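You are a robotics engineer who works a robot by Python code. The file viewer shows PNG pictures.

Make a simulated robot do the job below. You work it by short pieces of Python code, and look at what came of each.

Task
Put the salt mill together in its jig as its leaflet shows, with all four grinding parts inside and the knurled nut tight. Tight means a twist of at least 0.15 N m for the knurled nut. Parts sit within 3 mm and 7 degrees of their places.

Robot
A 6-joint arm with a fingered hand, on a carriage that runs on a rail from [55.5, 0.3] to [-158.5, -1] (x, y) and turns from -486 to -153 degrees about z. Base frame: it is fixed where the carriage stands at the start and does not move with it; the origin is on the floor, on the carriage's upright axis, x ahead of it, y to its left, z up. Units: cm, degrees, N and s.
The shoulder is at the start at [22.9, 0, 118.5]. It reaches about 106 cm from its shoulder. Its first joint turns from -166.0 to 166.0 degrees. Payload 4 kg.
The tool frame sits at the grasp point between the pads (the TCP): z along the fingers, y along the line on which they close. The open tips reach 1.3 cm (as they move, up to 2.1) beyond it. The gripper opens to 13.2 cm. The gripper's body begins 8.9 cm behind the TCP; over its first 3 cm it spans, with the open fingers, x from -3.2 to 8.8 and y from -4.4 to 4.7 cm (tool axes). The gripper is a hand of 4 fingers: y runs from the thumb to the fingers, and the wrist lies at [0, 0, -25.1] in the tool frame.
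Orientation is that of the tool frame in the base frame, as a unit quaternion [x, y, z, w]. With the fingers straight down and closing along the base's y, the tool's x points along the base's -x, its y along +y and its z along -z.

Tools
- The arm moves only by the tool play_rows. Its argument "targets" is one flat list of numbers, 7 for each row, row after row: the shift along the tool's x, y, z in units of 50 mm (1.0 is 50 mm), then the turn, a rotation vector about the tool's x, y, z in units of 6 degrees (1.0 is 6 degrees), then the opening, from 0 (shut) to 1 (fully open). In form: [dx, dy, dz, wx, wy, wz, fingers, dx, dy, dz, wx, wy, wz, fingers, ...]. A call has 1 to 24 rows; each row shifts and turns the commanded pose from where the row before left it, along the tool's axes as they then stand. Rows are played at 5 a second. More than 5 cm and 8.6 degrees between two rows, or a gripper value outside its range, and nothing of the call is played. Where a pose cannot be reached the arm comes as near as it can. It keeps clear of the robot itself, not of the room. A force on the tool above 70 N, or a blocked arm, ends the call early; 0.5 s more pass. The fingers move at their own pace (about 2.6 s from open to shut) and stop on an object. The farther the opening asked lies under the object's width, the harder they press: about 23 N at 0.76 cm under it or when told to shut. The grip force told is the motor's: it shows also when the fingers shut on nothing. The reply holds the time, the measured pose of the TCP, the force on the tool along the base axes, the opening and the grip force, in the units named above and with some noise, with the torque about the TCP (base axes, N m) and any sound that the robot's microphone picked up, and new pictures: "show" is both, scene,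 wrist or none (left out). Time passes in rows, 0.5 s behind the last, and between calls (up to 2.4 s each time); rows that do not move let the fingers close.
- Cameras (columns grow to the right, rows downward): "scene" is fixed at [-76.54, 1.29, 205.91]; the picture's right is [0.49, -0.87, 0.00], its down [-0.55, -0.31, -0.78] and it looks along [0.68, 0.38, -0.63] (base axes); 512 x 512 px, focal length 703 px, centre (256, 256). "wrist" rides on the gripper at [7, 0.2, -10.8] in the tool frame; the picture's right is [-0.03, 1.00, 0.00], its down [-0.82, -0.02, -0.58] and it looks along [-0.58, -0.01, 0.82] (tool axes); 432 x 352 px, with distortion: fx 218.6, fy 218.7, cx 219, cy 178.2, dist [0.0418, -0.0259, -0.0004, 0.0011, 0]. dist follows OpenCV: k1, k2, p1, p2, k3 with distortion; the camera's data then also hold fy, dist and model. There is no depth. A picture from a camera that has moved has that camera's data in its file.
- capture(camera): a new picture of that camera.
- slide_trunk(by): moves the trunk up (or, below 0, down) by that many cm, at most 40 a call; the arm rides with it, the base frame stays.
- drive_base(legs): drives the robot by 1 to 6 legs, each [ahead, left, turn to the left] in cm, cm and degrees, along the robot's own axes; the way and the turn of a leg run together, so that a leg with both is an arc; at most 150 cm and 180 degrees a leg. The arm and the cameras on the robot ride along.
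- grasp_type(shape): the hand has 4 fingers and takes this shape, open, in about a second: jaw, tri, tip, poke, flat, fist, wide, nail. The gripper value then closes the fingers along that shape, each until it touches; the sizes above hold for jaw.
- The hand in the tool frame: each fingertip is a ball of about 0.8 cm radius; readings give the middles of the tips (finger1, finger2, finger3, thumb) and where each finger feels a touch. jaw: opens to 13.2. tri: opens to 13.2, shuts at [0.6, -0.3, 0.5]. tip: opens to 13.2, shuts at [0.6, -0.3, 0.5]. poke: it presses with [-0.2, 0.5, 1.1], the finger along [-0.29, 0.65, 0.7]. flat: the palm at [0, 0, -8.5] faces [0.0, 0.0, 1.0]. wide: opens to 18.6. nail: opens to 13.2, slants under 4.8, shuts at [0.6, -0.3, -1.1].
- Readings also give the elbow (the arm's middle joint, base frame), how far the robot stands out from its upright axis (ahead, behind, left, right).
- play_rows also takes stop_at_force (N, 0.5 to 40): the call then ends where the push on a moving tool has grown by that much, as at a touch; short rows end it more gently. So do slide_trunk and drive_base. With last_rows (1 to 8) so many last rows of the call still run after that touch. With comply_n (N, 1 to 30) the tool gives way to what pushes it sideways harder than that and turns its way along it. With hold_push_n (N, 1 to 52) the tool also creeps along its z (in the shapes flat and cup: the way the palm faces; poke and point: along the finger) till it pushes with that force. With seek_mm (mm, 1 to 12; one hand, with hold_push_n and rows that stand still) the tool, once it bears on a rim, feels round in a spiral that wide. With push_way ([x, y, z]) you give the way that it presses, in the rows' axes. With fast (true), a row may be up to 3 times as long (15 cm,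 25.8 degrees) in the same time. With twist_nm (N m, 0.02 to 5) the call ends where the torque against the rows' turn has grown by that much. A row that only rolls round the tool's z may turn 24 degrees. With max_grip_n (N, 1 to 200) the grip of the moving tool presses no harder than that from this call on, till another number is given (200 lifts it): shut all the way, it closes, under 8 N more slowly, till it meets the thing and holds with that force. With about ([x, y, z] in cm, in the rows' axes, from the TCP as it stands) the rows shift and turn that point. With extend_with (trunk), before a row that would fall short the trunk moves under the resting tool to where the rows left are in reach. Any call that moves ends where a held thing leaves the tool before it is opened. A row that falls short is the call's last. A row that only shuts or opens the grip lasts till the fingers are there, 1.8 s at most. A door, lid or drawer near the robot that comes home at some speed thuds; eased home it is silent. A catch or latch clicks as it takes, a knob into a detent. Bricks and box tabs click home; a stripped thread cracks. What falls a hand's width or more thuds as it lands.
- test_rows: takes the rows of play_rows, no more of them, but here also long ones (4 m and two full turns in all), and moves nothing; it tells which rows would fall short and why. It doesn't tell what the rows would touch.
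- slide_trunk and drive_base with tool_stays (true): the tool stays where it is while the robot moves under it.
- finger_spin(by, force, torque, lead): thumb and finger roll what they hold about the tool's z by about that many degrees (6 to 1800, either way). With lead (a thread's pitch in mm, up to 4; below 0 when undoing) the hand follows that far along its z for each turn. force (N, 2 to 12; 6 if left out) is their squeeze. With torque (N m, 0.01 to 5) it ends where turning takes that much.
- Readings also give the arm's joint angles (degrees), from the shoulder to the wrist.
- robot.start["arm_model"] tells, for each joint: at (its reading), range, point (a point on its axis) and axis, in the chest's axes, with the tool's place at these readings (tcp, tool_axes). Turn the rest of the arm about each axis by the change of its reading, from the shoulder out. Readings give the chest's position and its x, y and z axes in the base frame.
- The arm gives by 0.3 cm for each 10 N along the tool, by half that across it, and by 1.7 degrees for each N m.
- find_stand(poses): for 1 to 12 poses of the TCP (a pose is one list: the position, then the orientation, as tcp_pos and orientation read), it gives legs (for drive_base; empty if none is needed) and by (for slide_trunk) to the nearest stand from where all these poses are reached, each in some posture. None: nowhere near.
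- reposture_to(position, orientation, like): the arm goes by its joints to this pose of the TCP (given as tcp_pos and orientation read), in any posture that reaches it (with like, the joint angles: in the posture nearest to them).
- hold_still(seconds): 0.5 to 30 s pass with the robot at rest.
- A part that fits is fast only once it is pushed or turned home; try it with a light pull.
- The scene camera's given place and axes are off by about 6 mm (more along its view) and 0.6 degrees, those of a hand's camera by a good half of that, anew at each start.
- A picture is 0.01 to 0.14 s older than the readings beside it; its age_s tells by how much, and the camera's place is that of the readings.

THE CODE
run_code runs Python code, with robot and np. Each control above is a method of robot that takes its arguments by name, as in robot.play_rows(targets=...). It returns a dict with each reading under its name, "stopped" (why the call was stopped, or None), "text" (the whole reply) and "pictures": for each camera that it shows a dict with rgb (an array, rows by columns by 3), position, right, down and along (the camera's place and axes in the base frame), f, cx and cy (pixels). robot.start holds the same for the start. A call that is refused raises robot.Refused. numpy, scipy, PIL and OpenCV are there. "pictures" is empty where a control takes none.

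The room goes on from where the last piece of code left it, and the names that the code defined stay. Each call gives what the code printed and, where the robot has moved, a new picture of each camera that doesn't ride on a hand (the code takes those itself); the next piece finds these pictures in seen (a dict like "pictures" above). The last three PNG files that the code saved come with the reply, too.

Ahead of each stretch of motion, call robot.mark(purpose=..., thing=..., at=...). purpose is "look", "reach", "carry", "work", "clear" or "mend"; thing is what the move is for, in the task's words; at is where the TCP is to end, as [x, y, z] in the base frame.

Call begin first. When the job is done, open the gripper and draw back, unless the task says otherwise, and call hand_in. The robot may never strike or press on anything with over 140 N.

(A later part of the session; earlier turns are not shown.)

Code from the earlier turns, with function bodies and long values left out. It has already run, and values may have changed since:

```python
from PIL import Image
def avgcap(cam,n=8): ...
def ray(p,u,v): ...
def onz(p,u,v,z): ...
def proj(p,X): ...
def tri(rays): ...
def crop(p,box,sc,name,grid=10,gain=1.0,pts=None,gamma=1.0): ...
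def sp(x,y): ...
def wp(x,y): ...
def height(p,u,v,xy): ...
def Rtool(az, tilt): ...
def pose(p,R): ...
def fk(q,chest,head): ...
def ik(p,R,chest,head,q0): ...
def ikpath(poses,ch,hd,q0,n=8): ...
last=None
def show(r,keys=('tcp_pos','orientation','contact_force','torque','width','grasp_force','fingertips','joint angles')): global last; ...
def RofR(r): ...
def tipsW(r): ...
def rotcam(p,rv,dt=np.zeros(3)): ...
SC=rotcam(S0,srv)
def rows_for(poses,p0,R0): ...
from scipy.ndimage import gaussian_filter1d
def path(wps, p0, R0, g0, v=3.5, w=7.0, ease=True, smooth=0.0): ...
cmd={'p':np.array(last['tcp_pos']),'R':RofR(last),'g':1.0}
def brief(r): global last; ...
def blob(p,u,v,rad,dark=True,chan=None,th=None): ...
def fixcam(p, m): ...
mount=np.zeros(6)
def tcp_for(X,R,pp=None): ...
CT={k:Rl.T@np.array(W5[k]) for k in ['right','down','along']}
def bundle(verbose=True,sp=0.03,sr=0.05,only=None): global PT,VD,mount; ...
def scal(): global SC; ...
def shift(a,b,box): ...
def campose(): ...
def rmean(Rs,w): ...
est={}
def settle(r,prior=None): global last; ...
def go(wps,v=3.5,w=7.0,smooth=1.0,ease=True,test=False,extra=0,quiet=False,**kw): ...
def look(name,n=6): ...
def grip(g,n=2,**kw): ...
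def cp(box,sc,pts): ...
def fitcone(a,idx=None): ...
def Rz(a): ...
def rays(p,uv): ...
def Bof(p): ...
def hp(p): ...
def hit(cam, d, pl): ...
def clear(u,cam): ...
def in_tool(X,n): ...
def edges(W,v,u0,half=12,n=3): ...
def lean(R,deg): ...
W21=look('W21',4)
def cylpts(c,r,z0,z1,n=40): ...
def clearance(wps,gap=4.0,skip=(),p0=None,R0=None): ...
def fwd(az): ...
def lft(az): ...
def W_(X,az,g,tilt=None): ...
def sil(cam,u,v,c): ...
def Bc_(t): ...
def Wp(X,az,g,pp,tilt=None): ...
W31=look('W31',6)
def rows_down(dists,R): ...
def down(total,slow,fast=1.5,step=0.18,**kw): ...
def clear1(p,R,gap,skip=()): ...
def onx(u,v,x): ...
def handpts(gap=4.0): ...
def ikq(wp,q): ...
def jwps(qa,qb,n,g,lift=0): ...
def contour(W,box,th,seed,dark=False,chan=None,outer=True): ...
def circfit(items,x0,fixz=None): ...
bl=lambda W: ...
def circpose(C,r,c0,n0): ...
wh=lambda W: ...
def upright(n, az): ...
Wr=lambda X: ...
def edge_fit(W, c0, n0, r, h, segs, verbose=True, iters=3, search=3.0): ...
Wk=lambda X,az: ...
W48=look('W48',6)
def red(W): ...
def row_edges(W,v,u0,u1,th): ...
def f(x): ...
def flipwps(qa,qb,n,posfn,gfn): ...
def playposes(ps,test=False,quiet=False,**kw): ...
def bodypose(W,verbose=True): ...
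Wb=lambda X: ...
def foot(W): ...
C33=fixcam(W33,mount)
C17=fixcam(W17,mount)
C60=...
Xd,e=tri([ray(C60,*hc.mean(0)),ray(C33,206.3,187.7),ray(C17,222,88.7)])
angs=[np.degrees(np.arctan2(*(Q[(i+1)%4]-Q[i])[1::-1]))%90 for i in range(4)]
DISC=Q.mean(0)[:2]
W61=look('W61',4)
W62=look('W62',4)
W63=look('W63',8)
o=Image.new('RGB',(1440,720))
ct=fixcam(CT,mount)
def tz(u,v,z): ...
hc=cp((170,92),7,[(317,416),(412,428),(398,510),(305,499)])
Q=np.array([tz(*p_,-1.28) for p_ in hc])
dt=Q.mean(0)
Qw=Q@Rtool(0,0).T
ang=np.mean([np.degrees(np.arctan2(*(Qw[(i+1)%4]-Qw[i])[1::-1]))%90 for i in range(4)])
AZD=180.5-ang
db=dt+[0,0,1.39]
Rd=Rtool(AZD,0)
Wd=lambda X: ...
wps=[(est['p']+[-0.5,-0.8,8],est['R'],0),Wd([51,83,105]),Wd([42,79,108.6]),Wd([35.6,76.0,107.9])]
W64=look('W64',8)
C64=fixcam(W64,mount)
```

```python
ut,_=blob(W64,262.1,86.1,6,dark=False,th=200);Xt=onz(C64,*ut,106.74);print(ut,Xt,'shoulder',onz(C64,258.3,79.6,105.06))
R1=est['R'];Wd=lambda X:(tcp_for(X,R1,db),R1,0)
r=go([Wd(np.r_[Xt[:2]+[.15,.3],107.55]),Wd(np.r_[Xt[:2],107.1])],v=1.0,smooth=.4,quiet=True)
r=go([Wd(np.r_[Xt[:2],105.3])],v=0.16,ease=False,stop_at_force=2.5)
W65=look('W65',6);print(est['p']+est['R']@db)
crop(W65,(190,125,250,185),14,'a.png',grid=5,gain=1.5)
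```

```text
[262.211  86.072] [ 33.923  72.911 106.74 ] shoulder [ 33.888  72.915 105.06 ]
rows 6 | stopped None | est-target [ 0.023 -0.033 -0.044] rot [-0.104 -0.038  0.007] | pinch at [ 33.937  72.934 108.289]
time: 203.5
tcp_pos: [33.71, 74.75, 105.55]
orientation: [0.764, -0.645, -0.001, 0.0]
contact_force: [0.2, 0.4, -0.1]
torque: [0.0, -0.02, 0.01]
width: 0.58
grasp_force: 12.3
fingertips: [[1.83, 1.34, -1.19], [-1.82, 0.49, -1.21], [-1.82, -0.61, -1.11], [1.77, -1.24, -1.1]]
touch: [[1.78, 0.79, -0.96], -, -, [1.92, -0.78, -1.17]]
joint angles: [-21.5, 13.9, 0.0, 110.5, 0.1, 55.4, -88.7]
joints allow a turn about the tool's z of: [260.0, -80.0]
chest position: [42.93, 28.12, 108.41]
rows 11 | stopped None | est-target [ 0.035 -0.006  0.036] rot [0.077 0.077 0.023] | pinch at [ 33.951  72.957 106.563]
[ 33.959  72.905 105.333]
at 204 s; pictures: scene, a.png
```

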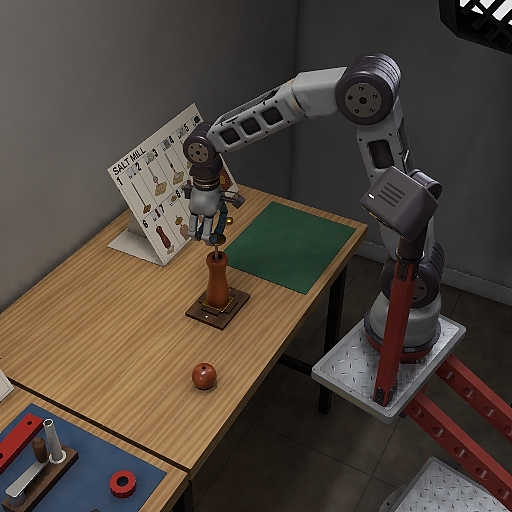

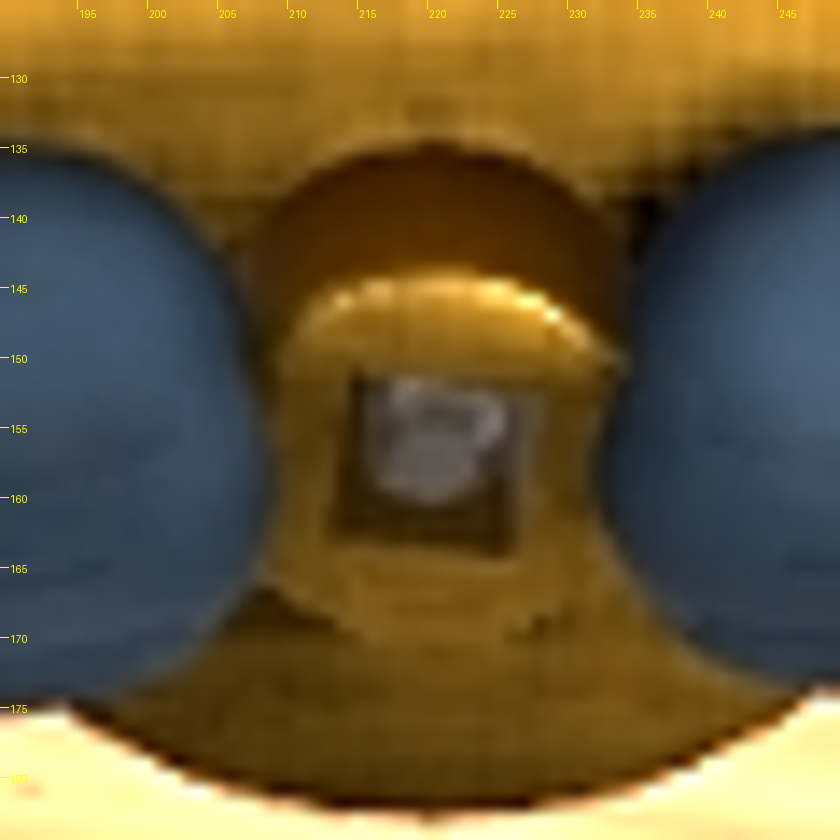

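```python
b0=est['p']+est['R']@db
ds=[0.14]*5+[0.45]*8+[0.16]*7;print(b0[2]-sum(ds))
rows=rows_down(ds+[0.16],est['R'])
r=robot.play_rows(targets=rows,stop_at_force=3.5);settle(r);brief(r)
W66=look('W66',6);print(est['p']+est['R']@db)
crop(W66,(150,50,300,290),4,'a.png',grid=10,gain=1.3)
```

```text
99.91304433401237
time: 208.1
tcp_pos: [33.66, 74.6, 100.32]
orientation: [0.764, -0.645, -0.001, 0.0]
contact_force: [-0.4, 0.3, 0.1]
torque: [0.01, 0.03, -0.01]
width: 0.58
grasp_force: 12.1
fingertips: [[1.83, 1.34, -1.19], [-1.82, 0.49, -1.21], [-1.82, -0.61, -1.11], [1.85, -1.25, -1.24]]
touch: [[1.82, 0.86, -0.94], -, -, [1.93, -0.81, -1.05]]
joint angles: [-21.5, 17.7, 0.0, 114.2, 0.2, 48.1, -88.8]
joints allow a turn about the tool's z of: [260.0, -80.0]
chest position: [42.93, 28.12, 108.41]
stopped in row 20: the force on the tool changed by as much as was asked; the commanded pose now lies on the row's line, as far along as the tool got
[ 33.983  72.789 100.179]
at 208 s; pictures: scene, a.png
```

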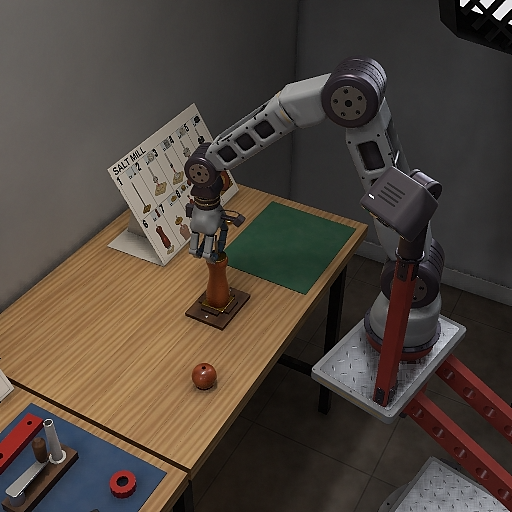

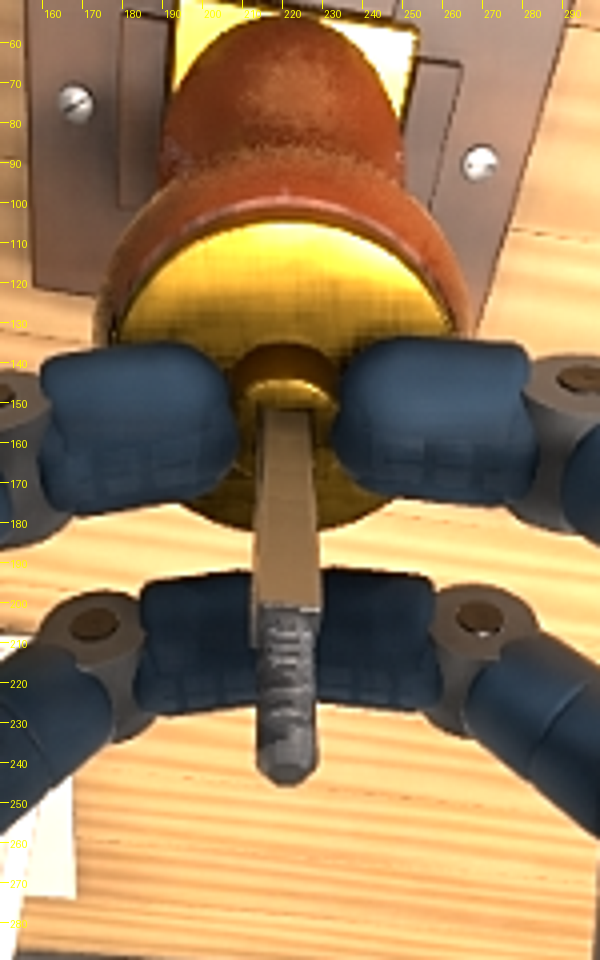

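```python
HEAD=np.array([10.9,62.2]);AZH=112
robot.mark(purpose='clear',thing='drive disc',at=list(est['p']+[0,0,8.5]))
r=robot.play_rows(targets=[0,0,0,0,0,0,0.2]);cmd['g']=0.2;settle(r,(est['p'],est['R']));print(r['width'],r['fingertips'],r.get('touch'))
robot.mark(purpose='reach',thing='mill head',at=list(np.r_[HEAD,87.0]))
wps=[(est['p']+[0,0,8.6],est['R'],0.3),(np.array([24,69,108.8]),Rtool(105,0),0.6),(np.r_[HEAD+[1.5,0.7],101],Rtool(AZH,0),0.9),(np.r_[HEAD,94.5],Rtool(AZH,0),1.0)]
clearance(wps,gap=5,skip=('body',))
if r['width']>2.2:
    r=go(wps,v=3.0,w=5,smooth=0.9,quiet=True)
    r=robot.grasp_type(shape='tip');cmd['g']=1.0;settle(r,(est['p'],est['R']));brief(r)
    W67=look('W67',8);C67=fixcam(W67,mount)
    crop(W67,(160,60,280,180),8,'a.png',grid=10,gain=1.2,pts=proj(C67,np.r_[cylpts(HEAD,2.86,86.55,86.55),cylpts(HEAD,0.47,89.2,89.2,12)]))
    S3=avgcap('scene',6);crop(S3,(180,215,260,335),8,'b.png',grid=10,gain=1.4)
```

```text
2.96 [[1.73, 2.28, -1.09], [-1.77, 2.16, -1.04], [-1.8, -2.05, -1.1], [1.79, -2.74, -1.06]] [[1.91, 1.76, -0.34], None, None, [2.31, -2.31, -0.37]]
{'shaft': 1.8, 'head': 4.8, 'jig': 15.0, 'table': 10.3, 'leaf': 22.6}
rows 16 | stopped None | est-target [ 0.021 -0.045  0.024] rot [-0.128 -0.034  0.107] | pinch at [11.616 60.497 95.648]
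time: 214.5
tcp_pos: [10.99, 62.08, 94.51]
orientation: [0.83, -0.557, 0.002, 0.002]
contact_force: [-0.3, -0.2, 0.5]
torque: [-0.04, -0.02, 0.02]
width: 13.16
grasp_force: 0.1
fingertips: [[1.81, 7.45, 0.5], [-1.79, 7.35, 0.45], [-1.83, -7.41, 0.47], [1.95, -7.41, 0.5]]
joint angles: [-53.6, 22.1, 0.0, 118.4, 0.2, 39.7, -69.2]
chest position: [42.93, 28.12, 108.41]
at 215 s; pictures: scene, a.png, b.png
```

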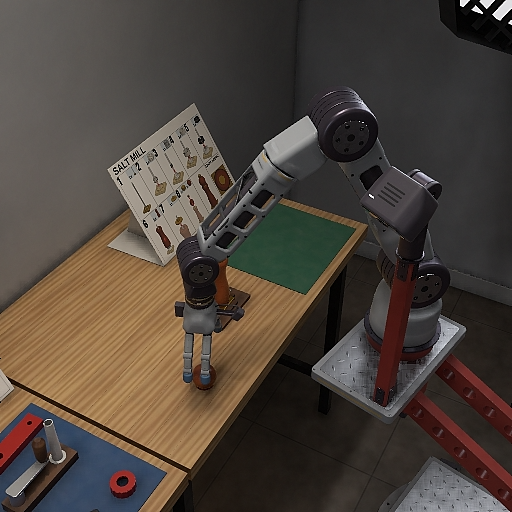

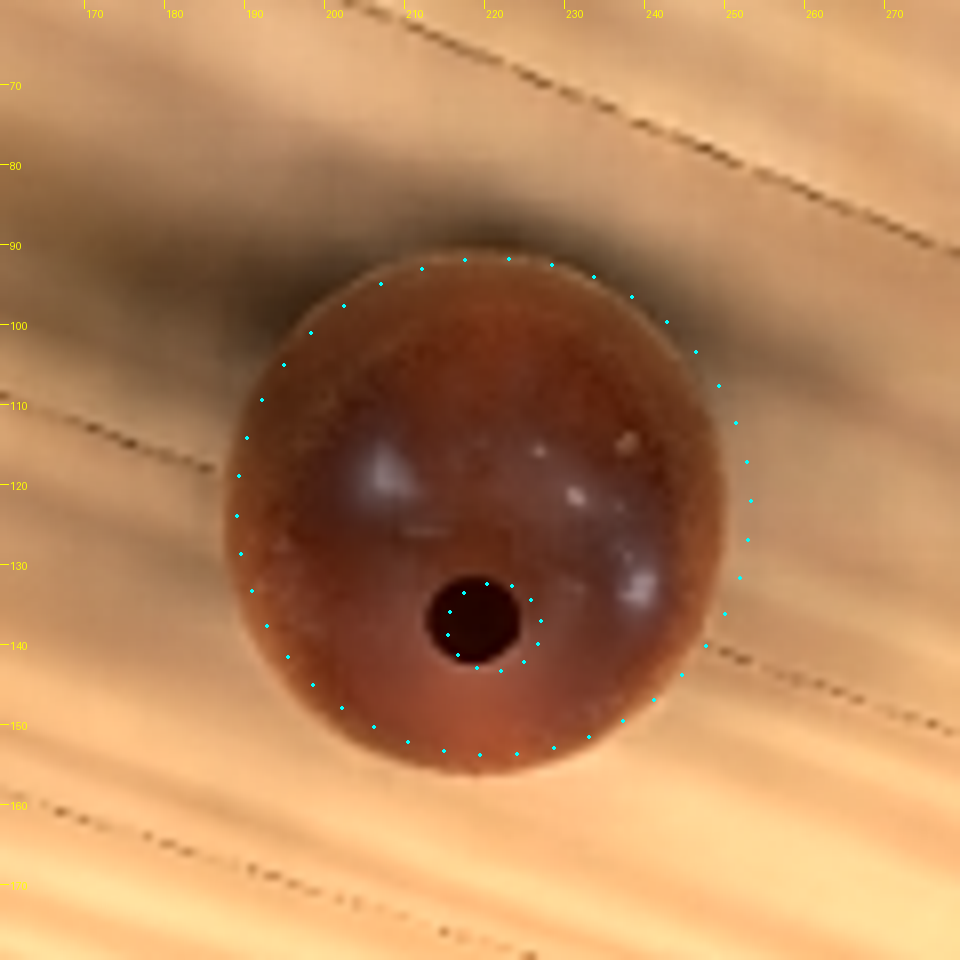

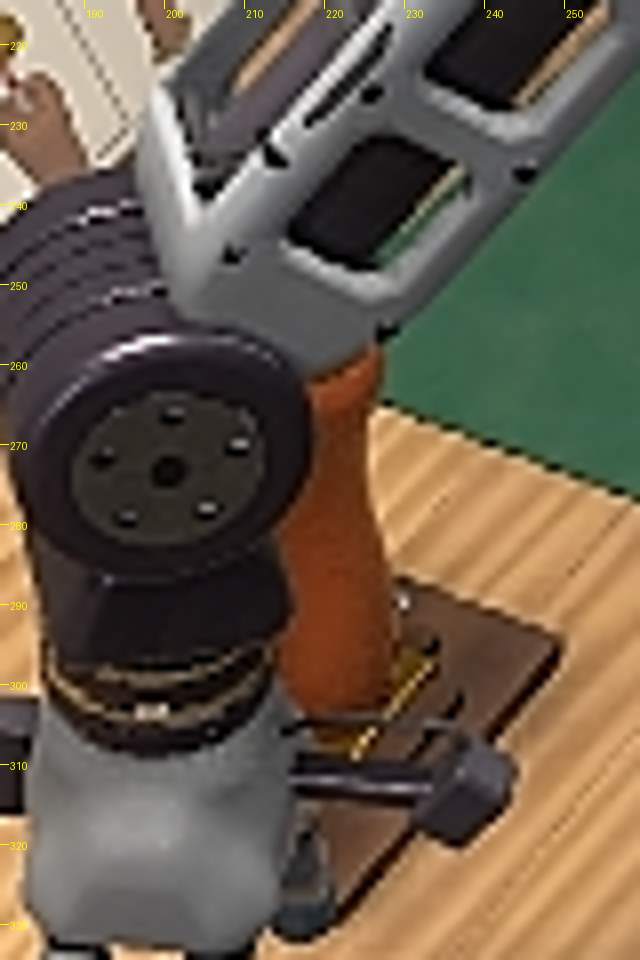

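```python
uh,Ch=blob(W67,218.6,137,9,th=35);Xh,e=tri([ray(C67,*uh),ray(SC,203.3,367.2)]);print(Xh,e,circfit([(C67,Ch[::3])],[11,62,89.2,.45],Xh[2]))
print('r',sil(C67,187.2,123,Xh),sil(C67,250.4,123,Xh),'centre height',height(C67,218.8,123.5,Xh))
HEAD=Xh[:2];Rh=Rtool(AZH,0)
r=go([(np.r_[HEAD,91],Rh,0.5),(np.r_[HEAD,87.0],Rh,0.44)],v=1.0,smooth=0,extra=1,quiet=True)
W68=look('W68',4);print(last['width'])
r=grip(0.0,n=7,max_grip_n=14)
W69=look('W69',4)
o=Image.new('RGB',(1440,720))
for i,W in enumerate((W68,W69)): o.paste(crop(W,(150,95,294,239),5,None,grid=10,gain=1.2),(720*i,0))
o.save('a.png')
```

```text
[11.078 62.314 88.949] [np.float64(0.024199518269811926), np.float64(0.02419951826980649)] (array([11.079, 62.295, 89.2  ,  0.461]), np.float64(0.007154215110025649))
r 2.704401348650312 -2.7110234488199443 centre height [11.086 62.317 85.933]
rows 11 | stopped None | est-target [-0.015  0.028 -0.068] rot [ 0.069  0.052 -0.089] | pinch at [11.754 60.678 88.049]
5.74
time: 219.3
tcp_pos: [11.08, 62.3, 86.82]
orientation: [0.828, -0.561, -0.002, -0.001]
contact_force: [-0.1, 0.2, 0.7]
mean force: [0.1, -0.03, -0.22]
torque: [-0.01, 0.02, 0.0]
width: 3.95
grasp_force: 14.4
fingertips: [[1.8, 2.73, 0.51], [-1.81, 2.65, 0.54], [-1.79, -2.66, 0.5], [1.93, -2.68, 0.48]]
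touch: [[1.57, 2.29, 0.48], [-1.63, 2.23, 0.31], [-1.58, -2.29, 0.5], [1.62, -2.17, 0.43]]
joint angles: [-53.4, 30.3, 0.0, 120.8, 0.0, 28.8, -68.8]
joints allow a turn about the tool's z of: [240.0, -100.0]
chest position: [42.93, 28.12, 108.41]
at 219 s; pictures: scene, a.png
```

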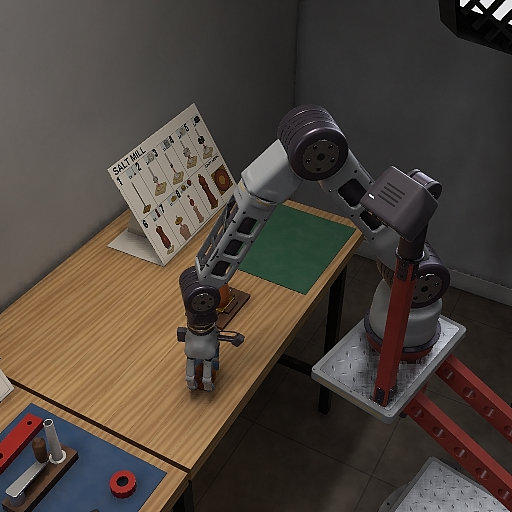

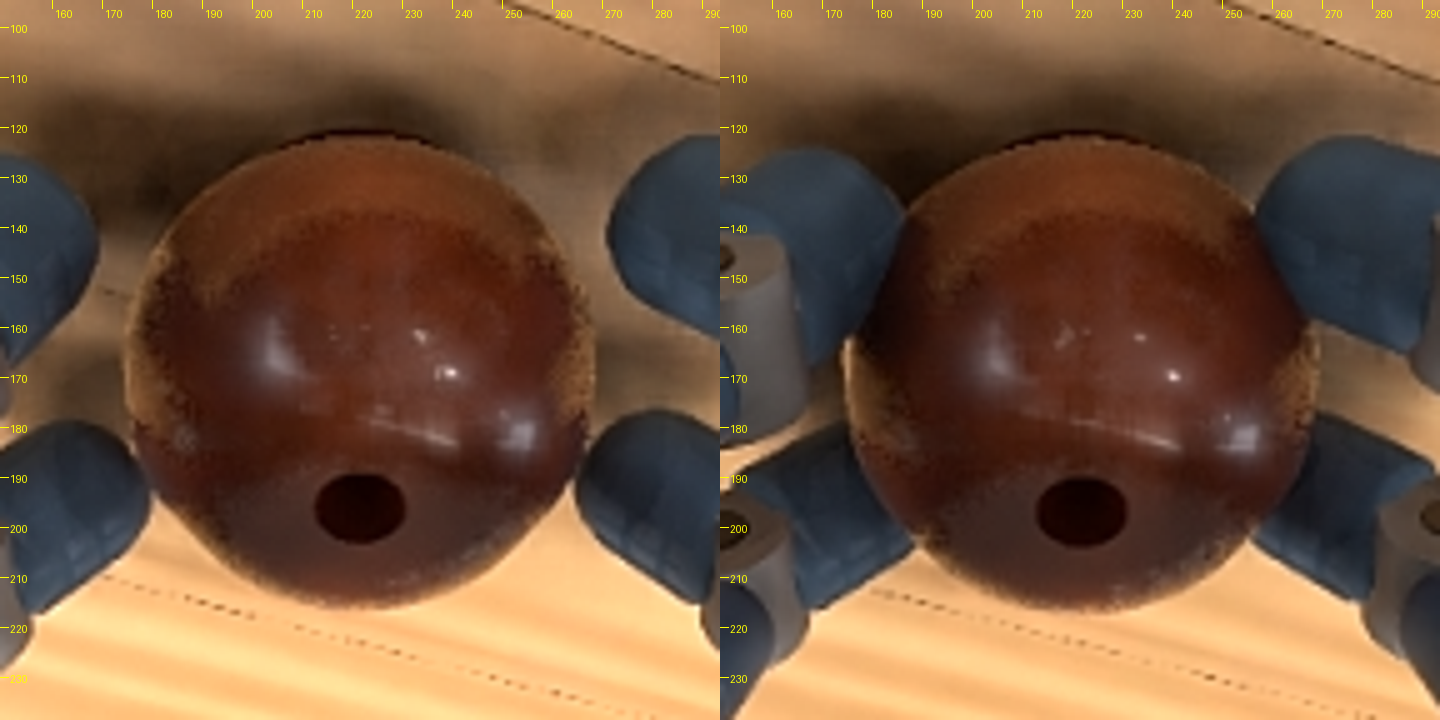

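```python
C68=fixcam(W68,mount)
u68,Ch=blob(W68,221.5,196,13,th=30);Xh,e=tri([ray(C67,*uh),ray(C68,*u68),ray(SC,203.3,367.2)]);print(Xh,e,circfit([(C68,Ch[::3])],[11,62,89,.45],Xh[2]))
HH=Xh[2]-84.03;ht0=W68['R'].T@(Xh-W68['tcp']);print('height',HH,'top in tool',ht0)
robot.mark(purpose='carry',thing='mill head',at=[34.0,72.85,103.5])
r=go([(est['p']+[0,0,2.0],est['R'],0)],v=0.8,quiet=True)
W70=look('W70',6);u70,_=blob(W70,221.8,197,13,th=30);print(u68,u70,shift(W68,W70,(195,115,248,140)))
hb_=ht0+[0,0,HH]
Rh=Rtool(AZD,0);Wh=lambda X:(tcp_for(X,Rh,hb_),Rh,0)
wps=[(est['p']+[1,0.7,10],est['R'],0),Wh([19,69,105]),Wh([27.5,75.0,108.6]),Wh([32.2,76.3,107.7])]
clearance(wps,gap=4,skip=('head',))
if np.linalg.norm(u70-u68)<4:
    r=go(wps,v=2.8,w=4,smooth=0.9,extra=1)
    W71=look('W71',8);C71=fixcam(W71,mount)
    crop(W71,(150,30,300,230),5,'a.png',grid=10,gain=1.2,pts=proj(C71,[[33.93,72.9,106.74],[33.93,72.9,105.06],[33.93,72.9,101.55]]))
```

```text
[11.077 62.317 88.963] [np.float64(0.03263164907743752), np.float64(0.017564402937546925), np.float64(0.017102854248173215)] (array([11.072, 62.35 , 89.   ,  0.474]), np.float64(0.005956746588690462))
height 4.933081610772135 top in tool [ 0.025 -0.002 -2.031]
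rows 5 | stopped None | est-target [ 0.023 -0.033  0.036] rot [ 0.018  0.033 -0.041] | pinch at [11.767 60.659 90.04 ]
[221.56  196.132] [221.86  196.929] [-8.62  -1.245]
{'shaft': 4.3, 'body': 10.5, 'jig': 16.2, 'table': 5.8, 'leaf': 26.3}
time: 224.5
tcp_pos: [32.14, 76.3, 110.83]
orientation: [0.764, -0.646, 0.001, -0.001]
contact_force: [0.6, 0.3, 0.0]
torque: [-0.01, 0.0, 0.01]
width: 3.93
grasp_force: 14.6
fingertips: [[1.8, 2.73, 0.51], [-1.81, 2.65, 0.54], [-1.79, -2.66, 0.5], [1.93, -2.68, 0.48]]
touch: [[1.64, 2.3, 0.43], [-1.59, 2.23, 0.34], [-1.6, -2.2, 0.33], [1.56, -2.24, 0.37]]
joint angles: [-23.1, 13.5, 0.0, 102.4, -0.2, 64.1, -86.9]
joints allow a turn about the tool's z of: [260.0, -80.0]
chest position: [42.93, 28.12, 108.41]
rows 17 | stopped None | est-target [-0.038 -0.013  0.07 ] rot [-0.008 -0.052  0.01 ] | pinch at [ 32.474  74.54  111.792]
at 224 s; pictures: scene, a.png
```

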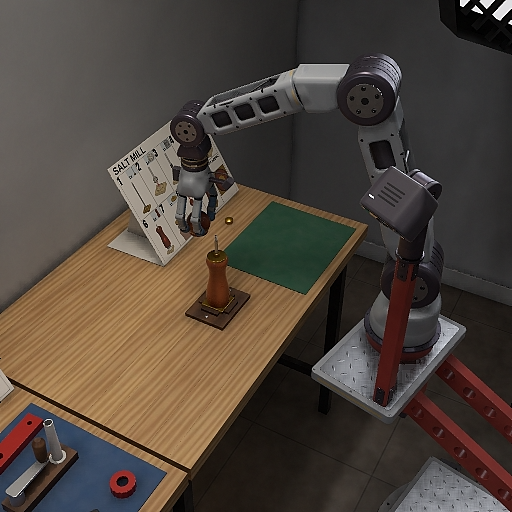

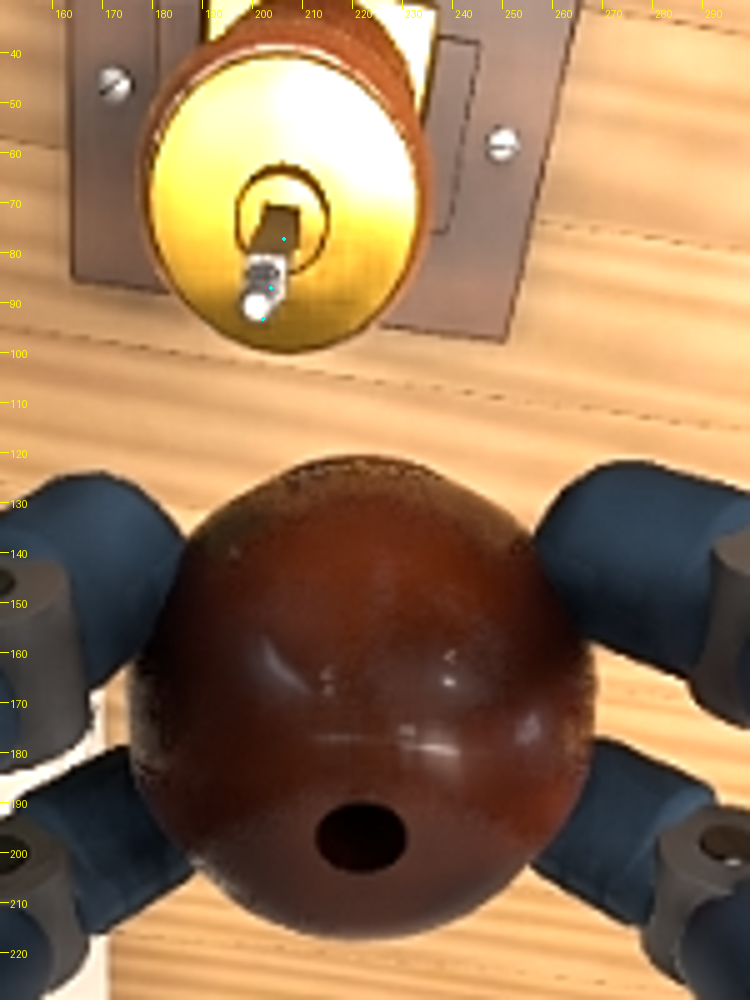

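```python
ut,_=blob(W71,200.9,90.5,5,dark=False,th=205);Xt=onz(C71,*ut,106.74);print(ut,Xt)
u71,_=blob(W71,221.8,197,13,th=22);ht=tz(*u71,-2.03);print(u71,ht);hb_=ht+[0,0,HH]
R1=est['R'];Wh=lambda X:(tcp_for(X,R1,hb_),R1,0)
Xt[:2]=0.75*Xt[:2]+0.25*np.array([33.94,72.9])
r=go([Wh(np.r_[Xt[:2]+[-.15,.3],107.45]),Wh(np.r_[Xt[:2],106.9])],v=1.0,smooth=.4,quiet=True)
r=go([Wh(np.r_[Xt[:2],102.9])],v=0.2,ease=False,stop_at_force=3)
W72=look('W72',6);print(est['p']+est['R']@hb_)
crop(W72,(165,100,280,225),7,'a.png',grid=10,gain=1.5)
```

```text
[200.835  90.764] [ 34.02   72.758 106.74 ]
[221.799 197.025] [-0.057  0.002 -2.03 ]
rows 6 | stopped None | est-target [-0.01   0.057  0.03 ] rot [-0.011 -0.046 -0.006] | pinch at [ 34.316  71.024 110.954]
time: 230.9
tcp_pos: [33.97, 72.8, 105.9]
orientation: [0.764, -0.646, 0.001, -0.001]
contact_force: [0.1, -0.5, -0.6]
torque: [0.03, -0.01, 0.01]
width: 3.88
grasp_force: 14.7
fingertips: [[1.8, 2.73, 0.51], [-1.81, 2.65, 0.54], [-1.79, -2.66, 0.5], [1.93, -2.68, 0.48]]
touch: [[1.6, 2.3, 0.36], [-1.65, 2.14, 0.43], [-1.57, -2.2, 0.38], [1.66, -2.23, 0.52]]
joint angles: [-21.8, 11.5, 0.0, 113.3, -0.2, 55.2, -88.1]
joints allow a turn about the tool's z of: [260.0, -80.0]
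chest position: [42.93, 28.12, 108.41]
rows 21 | stopped None | est-target [-0.02   0.025  0.018] rot [-0.016 -0.035  0.012] | pinch at [ 34.306  70.993 106.942]
[ 33.982  72.818 102.918]
at 231 s; pictures: scene, a.png
```

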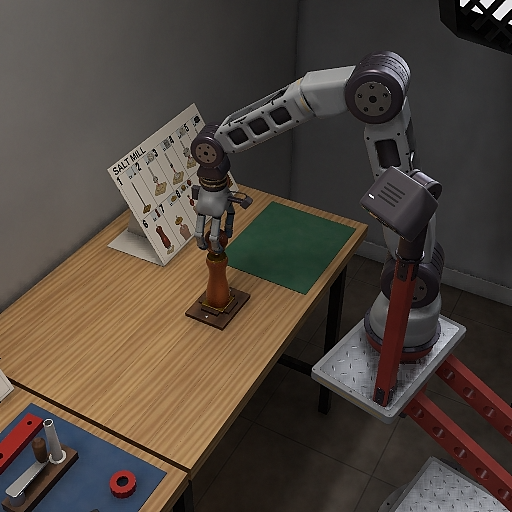

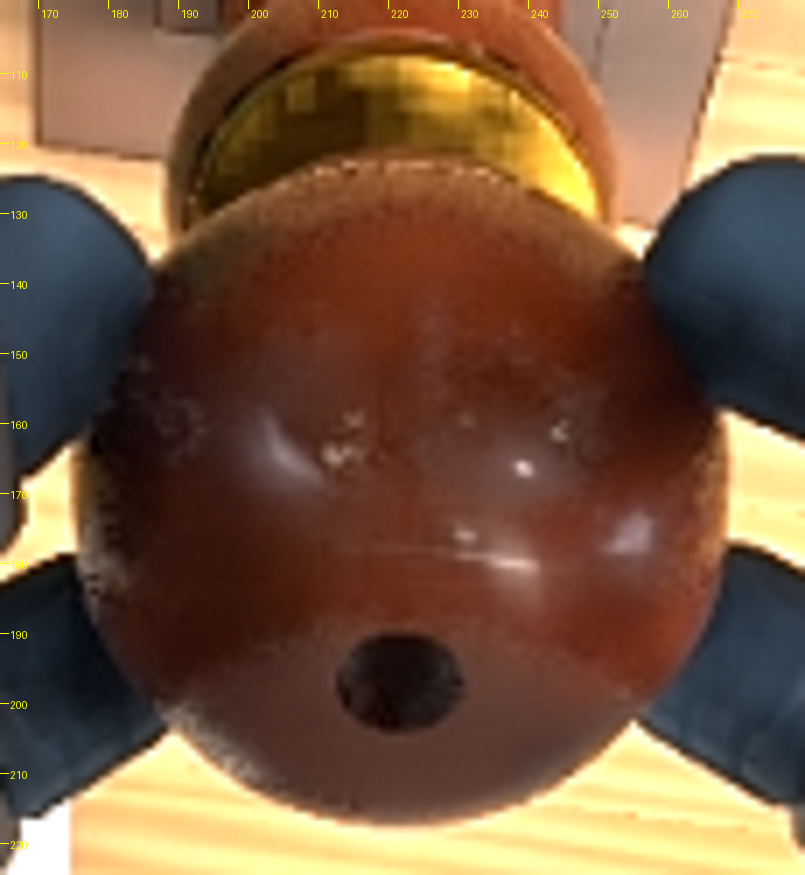

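```python
b0=est['p']+est['R']@hb_
r=robot.play_rows(targets=rows_down([0.3]*3+[0.16]*11,est['R']),stop_at_force=4);settle(r);brief(r)
W73=look('W73',8);print(est['p']+est['R']@hb_)
crop(W73,(165,95,280,235),7,'a.png',grid=10,gain=1.5)
S4=avgcap('scene',6);crop(S4,(190,215,250,285),12,'b.png',grid=10,gain=1.4)
```

```text
time: 234.1
tcp_pos: [33.98, 72.7, 103.46]
orientation: [0.764, -0.646, 0.001, -0.001]
contact_force: [0.1, 0.3, 0.1]
torque: [0.03, 0.01, -0.02]
width: 3.96
grasp_force: 13.7
fingertips: [[1.8, 2.73, 0.51], [-1.81, 2.65, 0.54], [-1.79, -2.66, 0.5], [1.8, -2.73, 0.46]]
touch: [[1.59, 2.3, 0.4], [-1.69, 2.32, 0.45], [-1.63, -2.24, 0.31], [1.63, -2.13, 0.5]]
joint angles: [-21.8, 13.1, 0.0, 115.1, -0.2, 51.8, -88.1]
joints allow a turn about the tool's z of: [260.0, -80.0]
chest position: [42.93, 28.12, 108.41]
stopped in row 14: the force on the tool changed by as much as was asked; the commanded pose now lies on the row's line, as far along as the tool got
[ 33.975  72.829 100.638]
at 234 s; pictures: scene, a.png, b.png
```

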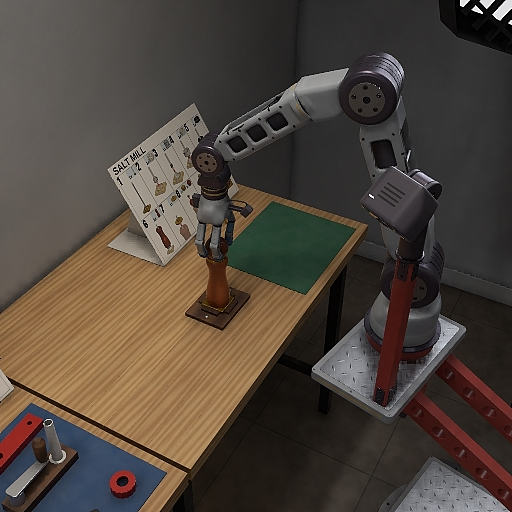

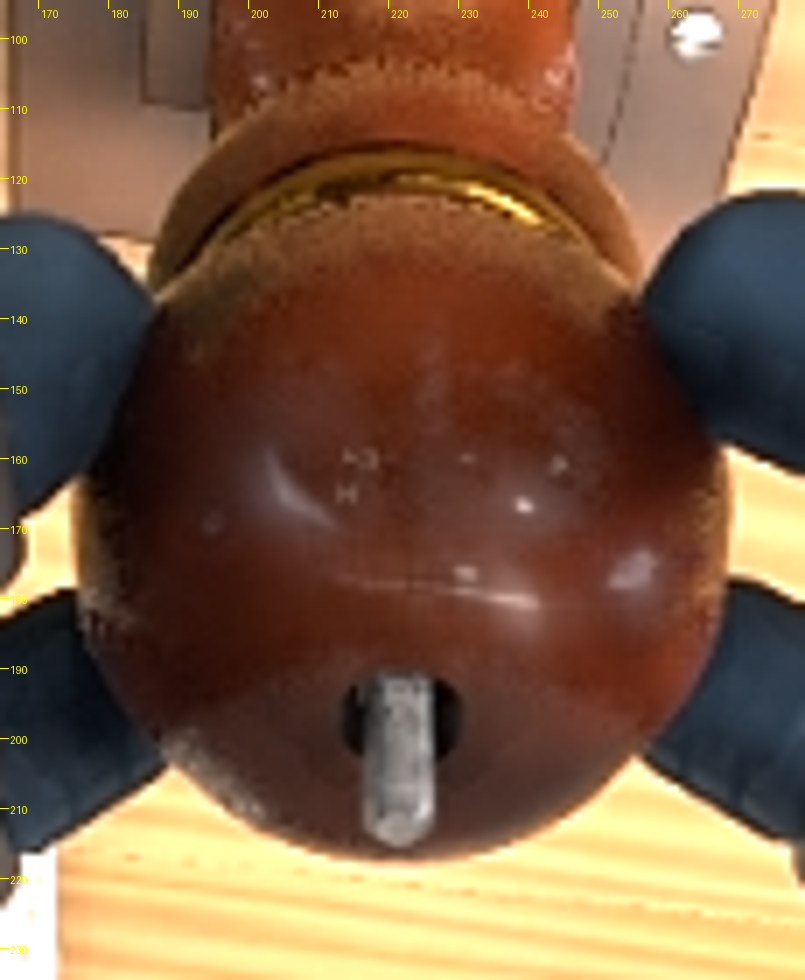

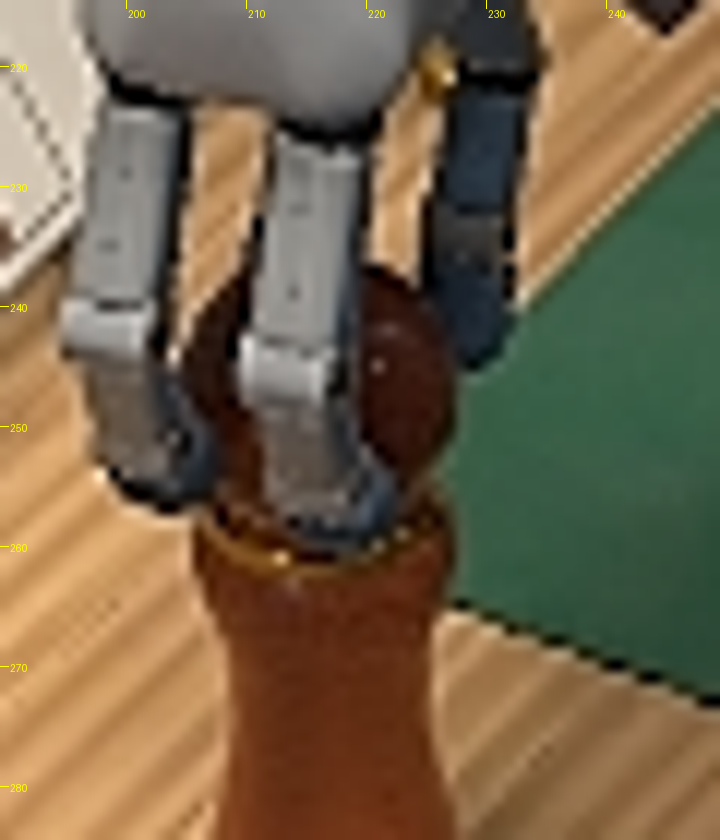

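```python
for W,u0,v0,v1 in [(W48,213,185,214),(W31,219,171,198),(W21,227,250,282)]:
    C=fixcam(W,mount);g=W['rgb'][v0:v1,u0-4:u0+5].mean((1,2));z=np.array([height(C,u0,v,[33.98,72.82])[2] for v in range(v0,v1)])
    g=(g-gaussian_filter1d(g,3))*np.hanning(len(g));ps_=np.linspace(0.07,0.25,361);A=[abs(np.sum(g*np.exp(2j*np.pi*z/p))) for p in ps_]
    A=np.array(A);pk=[i for i in range(1,360) if A[i]>A[i-1] and A[i]>A[i+1]];pk=sorted(pk,key=lambda i:-A[i])[:3];print([(round(ps_[i],4),round(A[i])) for i in pk],'px',np.diff(z).mean())
Xn_,e=tri([ray(C60,107,141.5),ray(C33,191.6,191.5),ray(C17,206.6,104.6)]);print(Xn_,e)
NUT=Xn_[:2];PP=np.array([1.8,-0.02,0.5])
robot.mark(purpose='clear',thing='mill head',at=list(est['p']+[0,0,6]))
r=robot.play_rows(targets=[0,0,0,0,0,0,0.45]);cmd['g']=0.45;settle(r,(est['p'],est['R']));print(r['width'],r.get('touch'))
robot.mark(purpose='reach',thing='knurled nut',at=list(W_(np.r_[NUT,85.05],92,0,0)[0]))
wps=[(est['p']+[0,0,6.8],est['R'],0.45),(np.array([46,80,110.5]),Rtool(97,0),0.4),W_(np.r_[NUT+[-3,-1.5],100],93,0.3,0),W_(np.r_[NUT,88.6],92,0.27,0)]
clearance(wps,gap=5,skip=('head',))
if r['width']>5.3:
    r=go(wps,v=3.2,w=5,smooth=1.0,extra=1)
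    W74=look('W74',8);C74=fixcam(W74,mount)
    crop(W74,(180,80,260,160),11,'a.png',grid=5,gain=1.3,pts=proj(C74,cylpts(NUT,1.29,84.5,85.4,24)))
    S5=avgcap('scene',6);crop(S5,(190,215,250,325),9,'b.png',grid=10,gain=1.4)
```

```text
[(np.float64(0.123), 181), (np.float64(0.079), 181), (np.float64(0.1045), 52)] px 0.04817384954393741
[(np.float64(0.121), 116), (np.float64(0.0905), 112), (np.float64(0.0795), 97)] px 0.0517558813656321
[(np.float64(0.081), 139), (np.float64(0.0905), 121), (np.float64(0.131), 52)] px 0.0426112227597966
[65.955 88.811 84.904] [np.float64(0.11984407878476223), np.float64(0.09250174248180175), np.float64(0.1606525782642076)]
5.96 None
{'shaft': 2.3, 'body': 4.5, 'jig': 18.3, 'table': 5.0, 'leaf': 3.9}
time: 239.7
tcp_pos: [65.9, 90.62, 89.19]
orientation: [0.719, -0.694, 0.002, 0.0]
contact_force: [-0.3, -0.5, 0.1]
torque: [-0.01, 0.01, 0.02]
width: 3.63
grasp_force: 0.1
fingertips: [[1.76, 2.52, 0.47], [-1.77, 2.62, 0.58], [-1.84, -2.63, 0.48], [1.8, -2.45, 0.55]]
joint angles: [9.7, 48.1, 0.0, 79.0, -0.2, 53.0, -112.0]
joints allow a turn about the tool's z of: [280.0, -60.0]
chest position: [42.92, 28.11, 108.41]
rows 20 | stopped None | est-target [-0.012  0.024  0.004] rot [-0.068 -0.017 -0.004] | pinch at [65.943 88.834 88.606]
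at 240 s; pictures: scene, a.png, b.png
```

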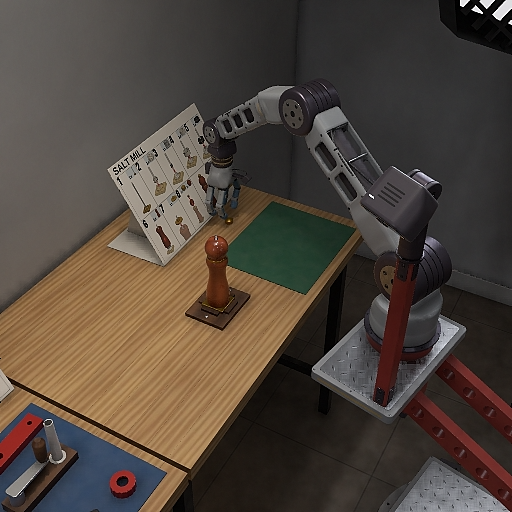

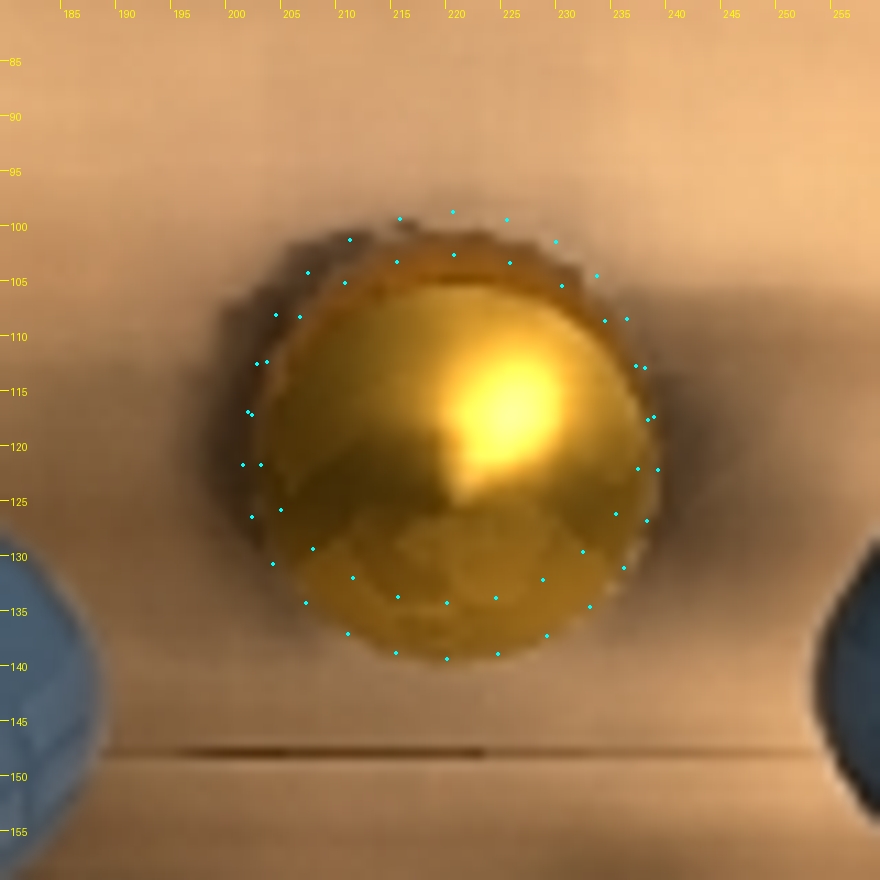

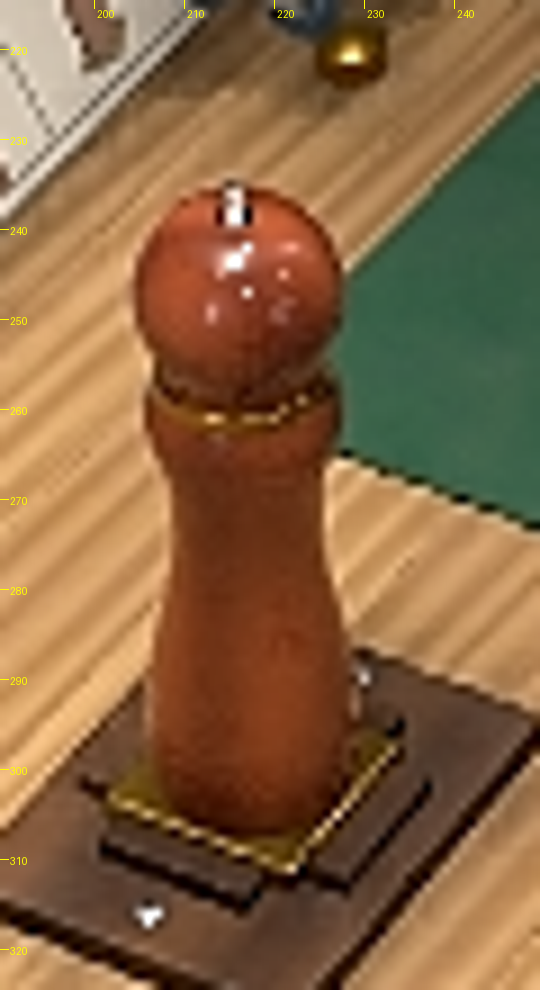

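```python
NUT=NUT+0.07*fwd(92)[:2]+0.02*lft(92)[:2]
r=go([W_(np.r_[NUT,86.8],92,0.26,0),W_(np.r_[NUT,85.45],92,0.26,0)],v=0.7,smooth=.3,quiet=True)
r=go([W_(np.r_[NUT,84.75],92,0.26,0)],v=0.15,ease=False,stop_at_force=3)
W75=look('W75',6);C75=fixcam(W75,mount)
crop(W75,(180,105,260,185),11,'a.png',grid=5,gain=1.3,pts=proj(C75,cylpts(NUT,1.27,84.45,85.5,24)))
print(proj(ct,PP))
```

```text
rows 7 | stopped None | est-target [-0.012 -0.018  0.033] rot [-0.072 -0.041  0.011] | pinch at [65.921 88.861 85.485]
time: 243.3
tcp_pos: [65.84, 90.79, 85.44]
orientation: [0.719, -0.694, 0.002, 0.0]
contact_force: [-1.0, 0.0, 0.7]
torque: [0.01, 0.01, 0.03]
width: 3.48
grasp_force: 0.0
fingertips: [[1.82, 2.55, 0.52], [-1.77, 2.49, 0.56], [-1.75, -2.51, 0.58], [1.84, -2.54, 0.49]]
touch: [-, [-2.01, 2.41, 1.4], -, -]
joint angles: [9.7, 51.0, 0.0, 79.5, -0.2, 49.6, -112.0]
joints allow a turn about the tool's z of: [280.0, -60.0]
chest position: [42.93, 28.12, 108.41]
stopped in row 5: the force on the tool changed by as much as was asked; the commanded pose now lies on the row's line, as far along as the tool got
rows 5 | stopped stopped in row 5: the force on the tool changed by as much as was asked; the commanded pose now lies on the row's line, as far along as the tool got | est-target [-0.028  0.068  0.179] rot [-0.132 -0.116  0.035] | pinch at [65.906 88.947 84.933]
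[220.624 142.956]
at 243 s; pictures: scene, a.png
```

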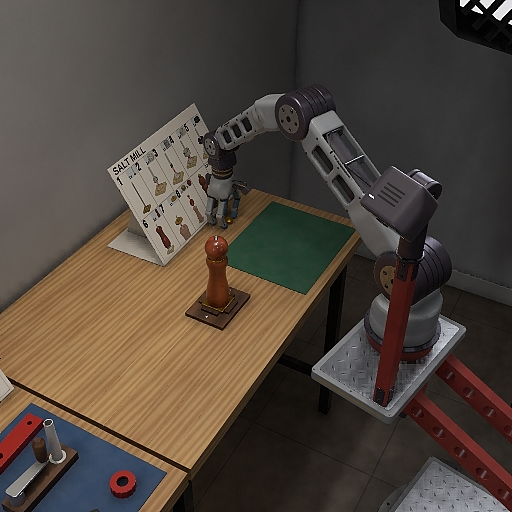

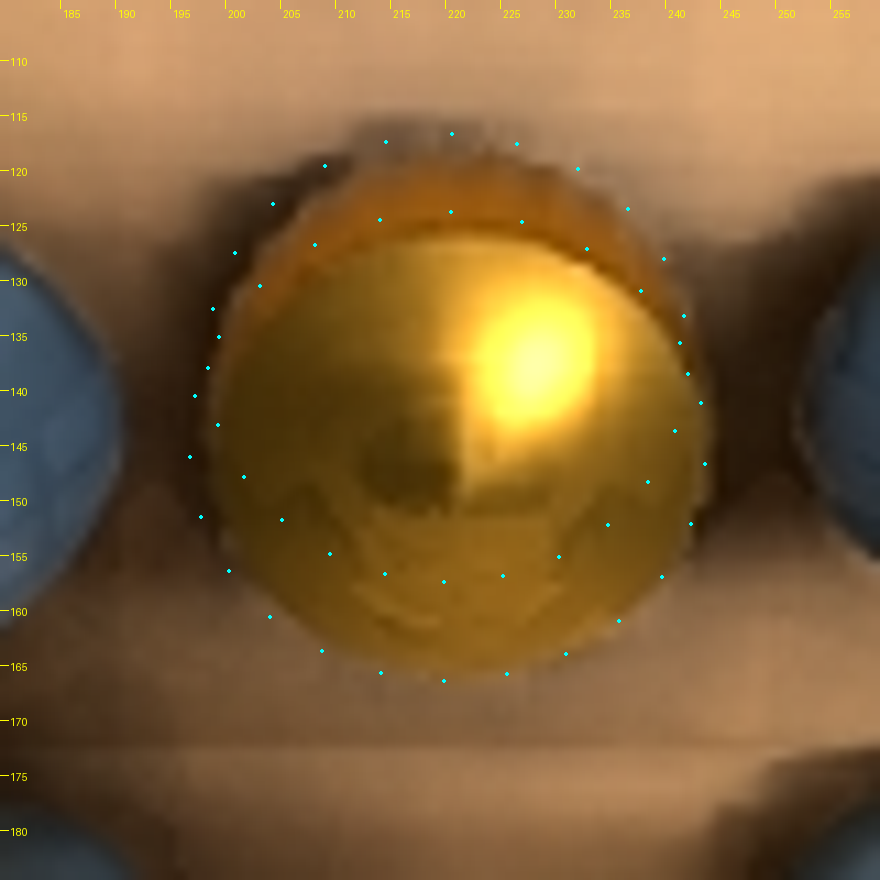

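```python
r=robot.play_rows(targets=[0,0,-0.08/5,0,0,0,0.0]+[0,0,0,0,0,0,0.0]*7,max_grip_n=12);cmd['g']=0;settle(r,(est['p']+[0,0,.08],est['R']));brief(r)
W76=look('W76',4);zpick=est['p'][2]
robot.mark(purpose='carry',thing='knurled nut',at=list(W_([34.0,72.8,107.5],AZD,0,0)[0]))
if last['grasp_force']>6:
    r=go([(est['p']+[0,0,1.5],est['R'],0)],v=0.6,extra=1)
W77=look('W77',8)
o=Image.new('RGB',(1440,720))
for i,W in enumerate((W76,W77)): o.paste(crop(W,(180,105,260,185),9,None,grid=10,gain=1.4),(720*i,0))
o.save('a.png')
```

```text
time: 246.0
tcp_pos: [65.94, 90.67, 85.57]
orientation: [0.719, -0.694, 0.002, 0.0]
contact_force: [-0.2, -0.5, -0.5]
mean force: [-0.08, 0.1, 0.0]
torque: [0.02, -0.02, -0.01]
width: 1.41
grasp_force: 12.2
fingertips: [[1.72, 1.83, 0.42], [-1.82, 0.62, 0.47], [-1.85, -0.46, 0.55], [1.74, -1.67, 0.45]]
touch: [[1.9, 1.33, 0.37], -, -, [1.83, -1.12, 0.48]]
joint angles: [9.7, 51.0, 0.0, 79.5, -0.2, 49.6, -112.0]
joints allow a turn about the tool's z of: [280.0, -60.0]
chest position: [42.93, 28.12, 108.41]
time: 247.4
tcp_pos: [66.03, 90.64, 86.95]
orientation: [0.719, -0.694, 0.002, 0.0]
contact_force: [-1.0, -0.5, -0.5]
torque: [0.02, 0.0, -0.02]
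width: 1.41
grasp_force: 12.7
fingertips: [[1.72, 1.83, 0.42], [-1.82, 0.62, 0.47], [-1.85, -0.46, 0.55], [1.74, -1.67, 0.45]]
touch: [[1.86, 1.33, 0.42], -, -, [1.81, -1.19, 0.44]]
joint angles: [9.7, 49.8, 0.0, 79.2, -0.2, 51.1, -112.1]
joints allow a turn about the tool's z of: [280.0, -60.0]
chest position: [42.93, 28.12, 108.41]
rows 6 | stopped None | est-target [ 0.025 -0.015 -0.012] rot [-0.005 -0.003 -0.024] | pinch at [65.946 88.927 86.514]
at 247 s; pictures: scene, a.png
```

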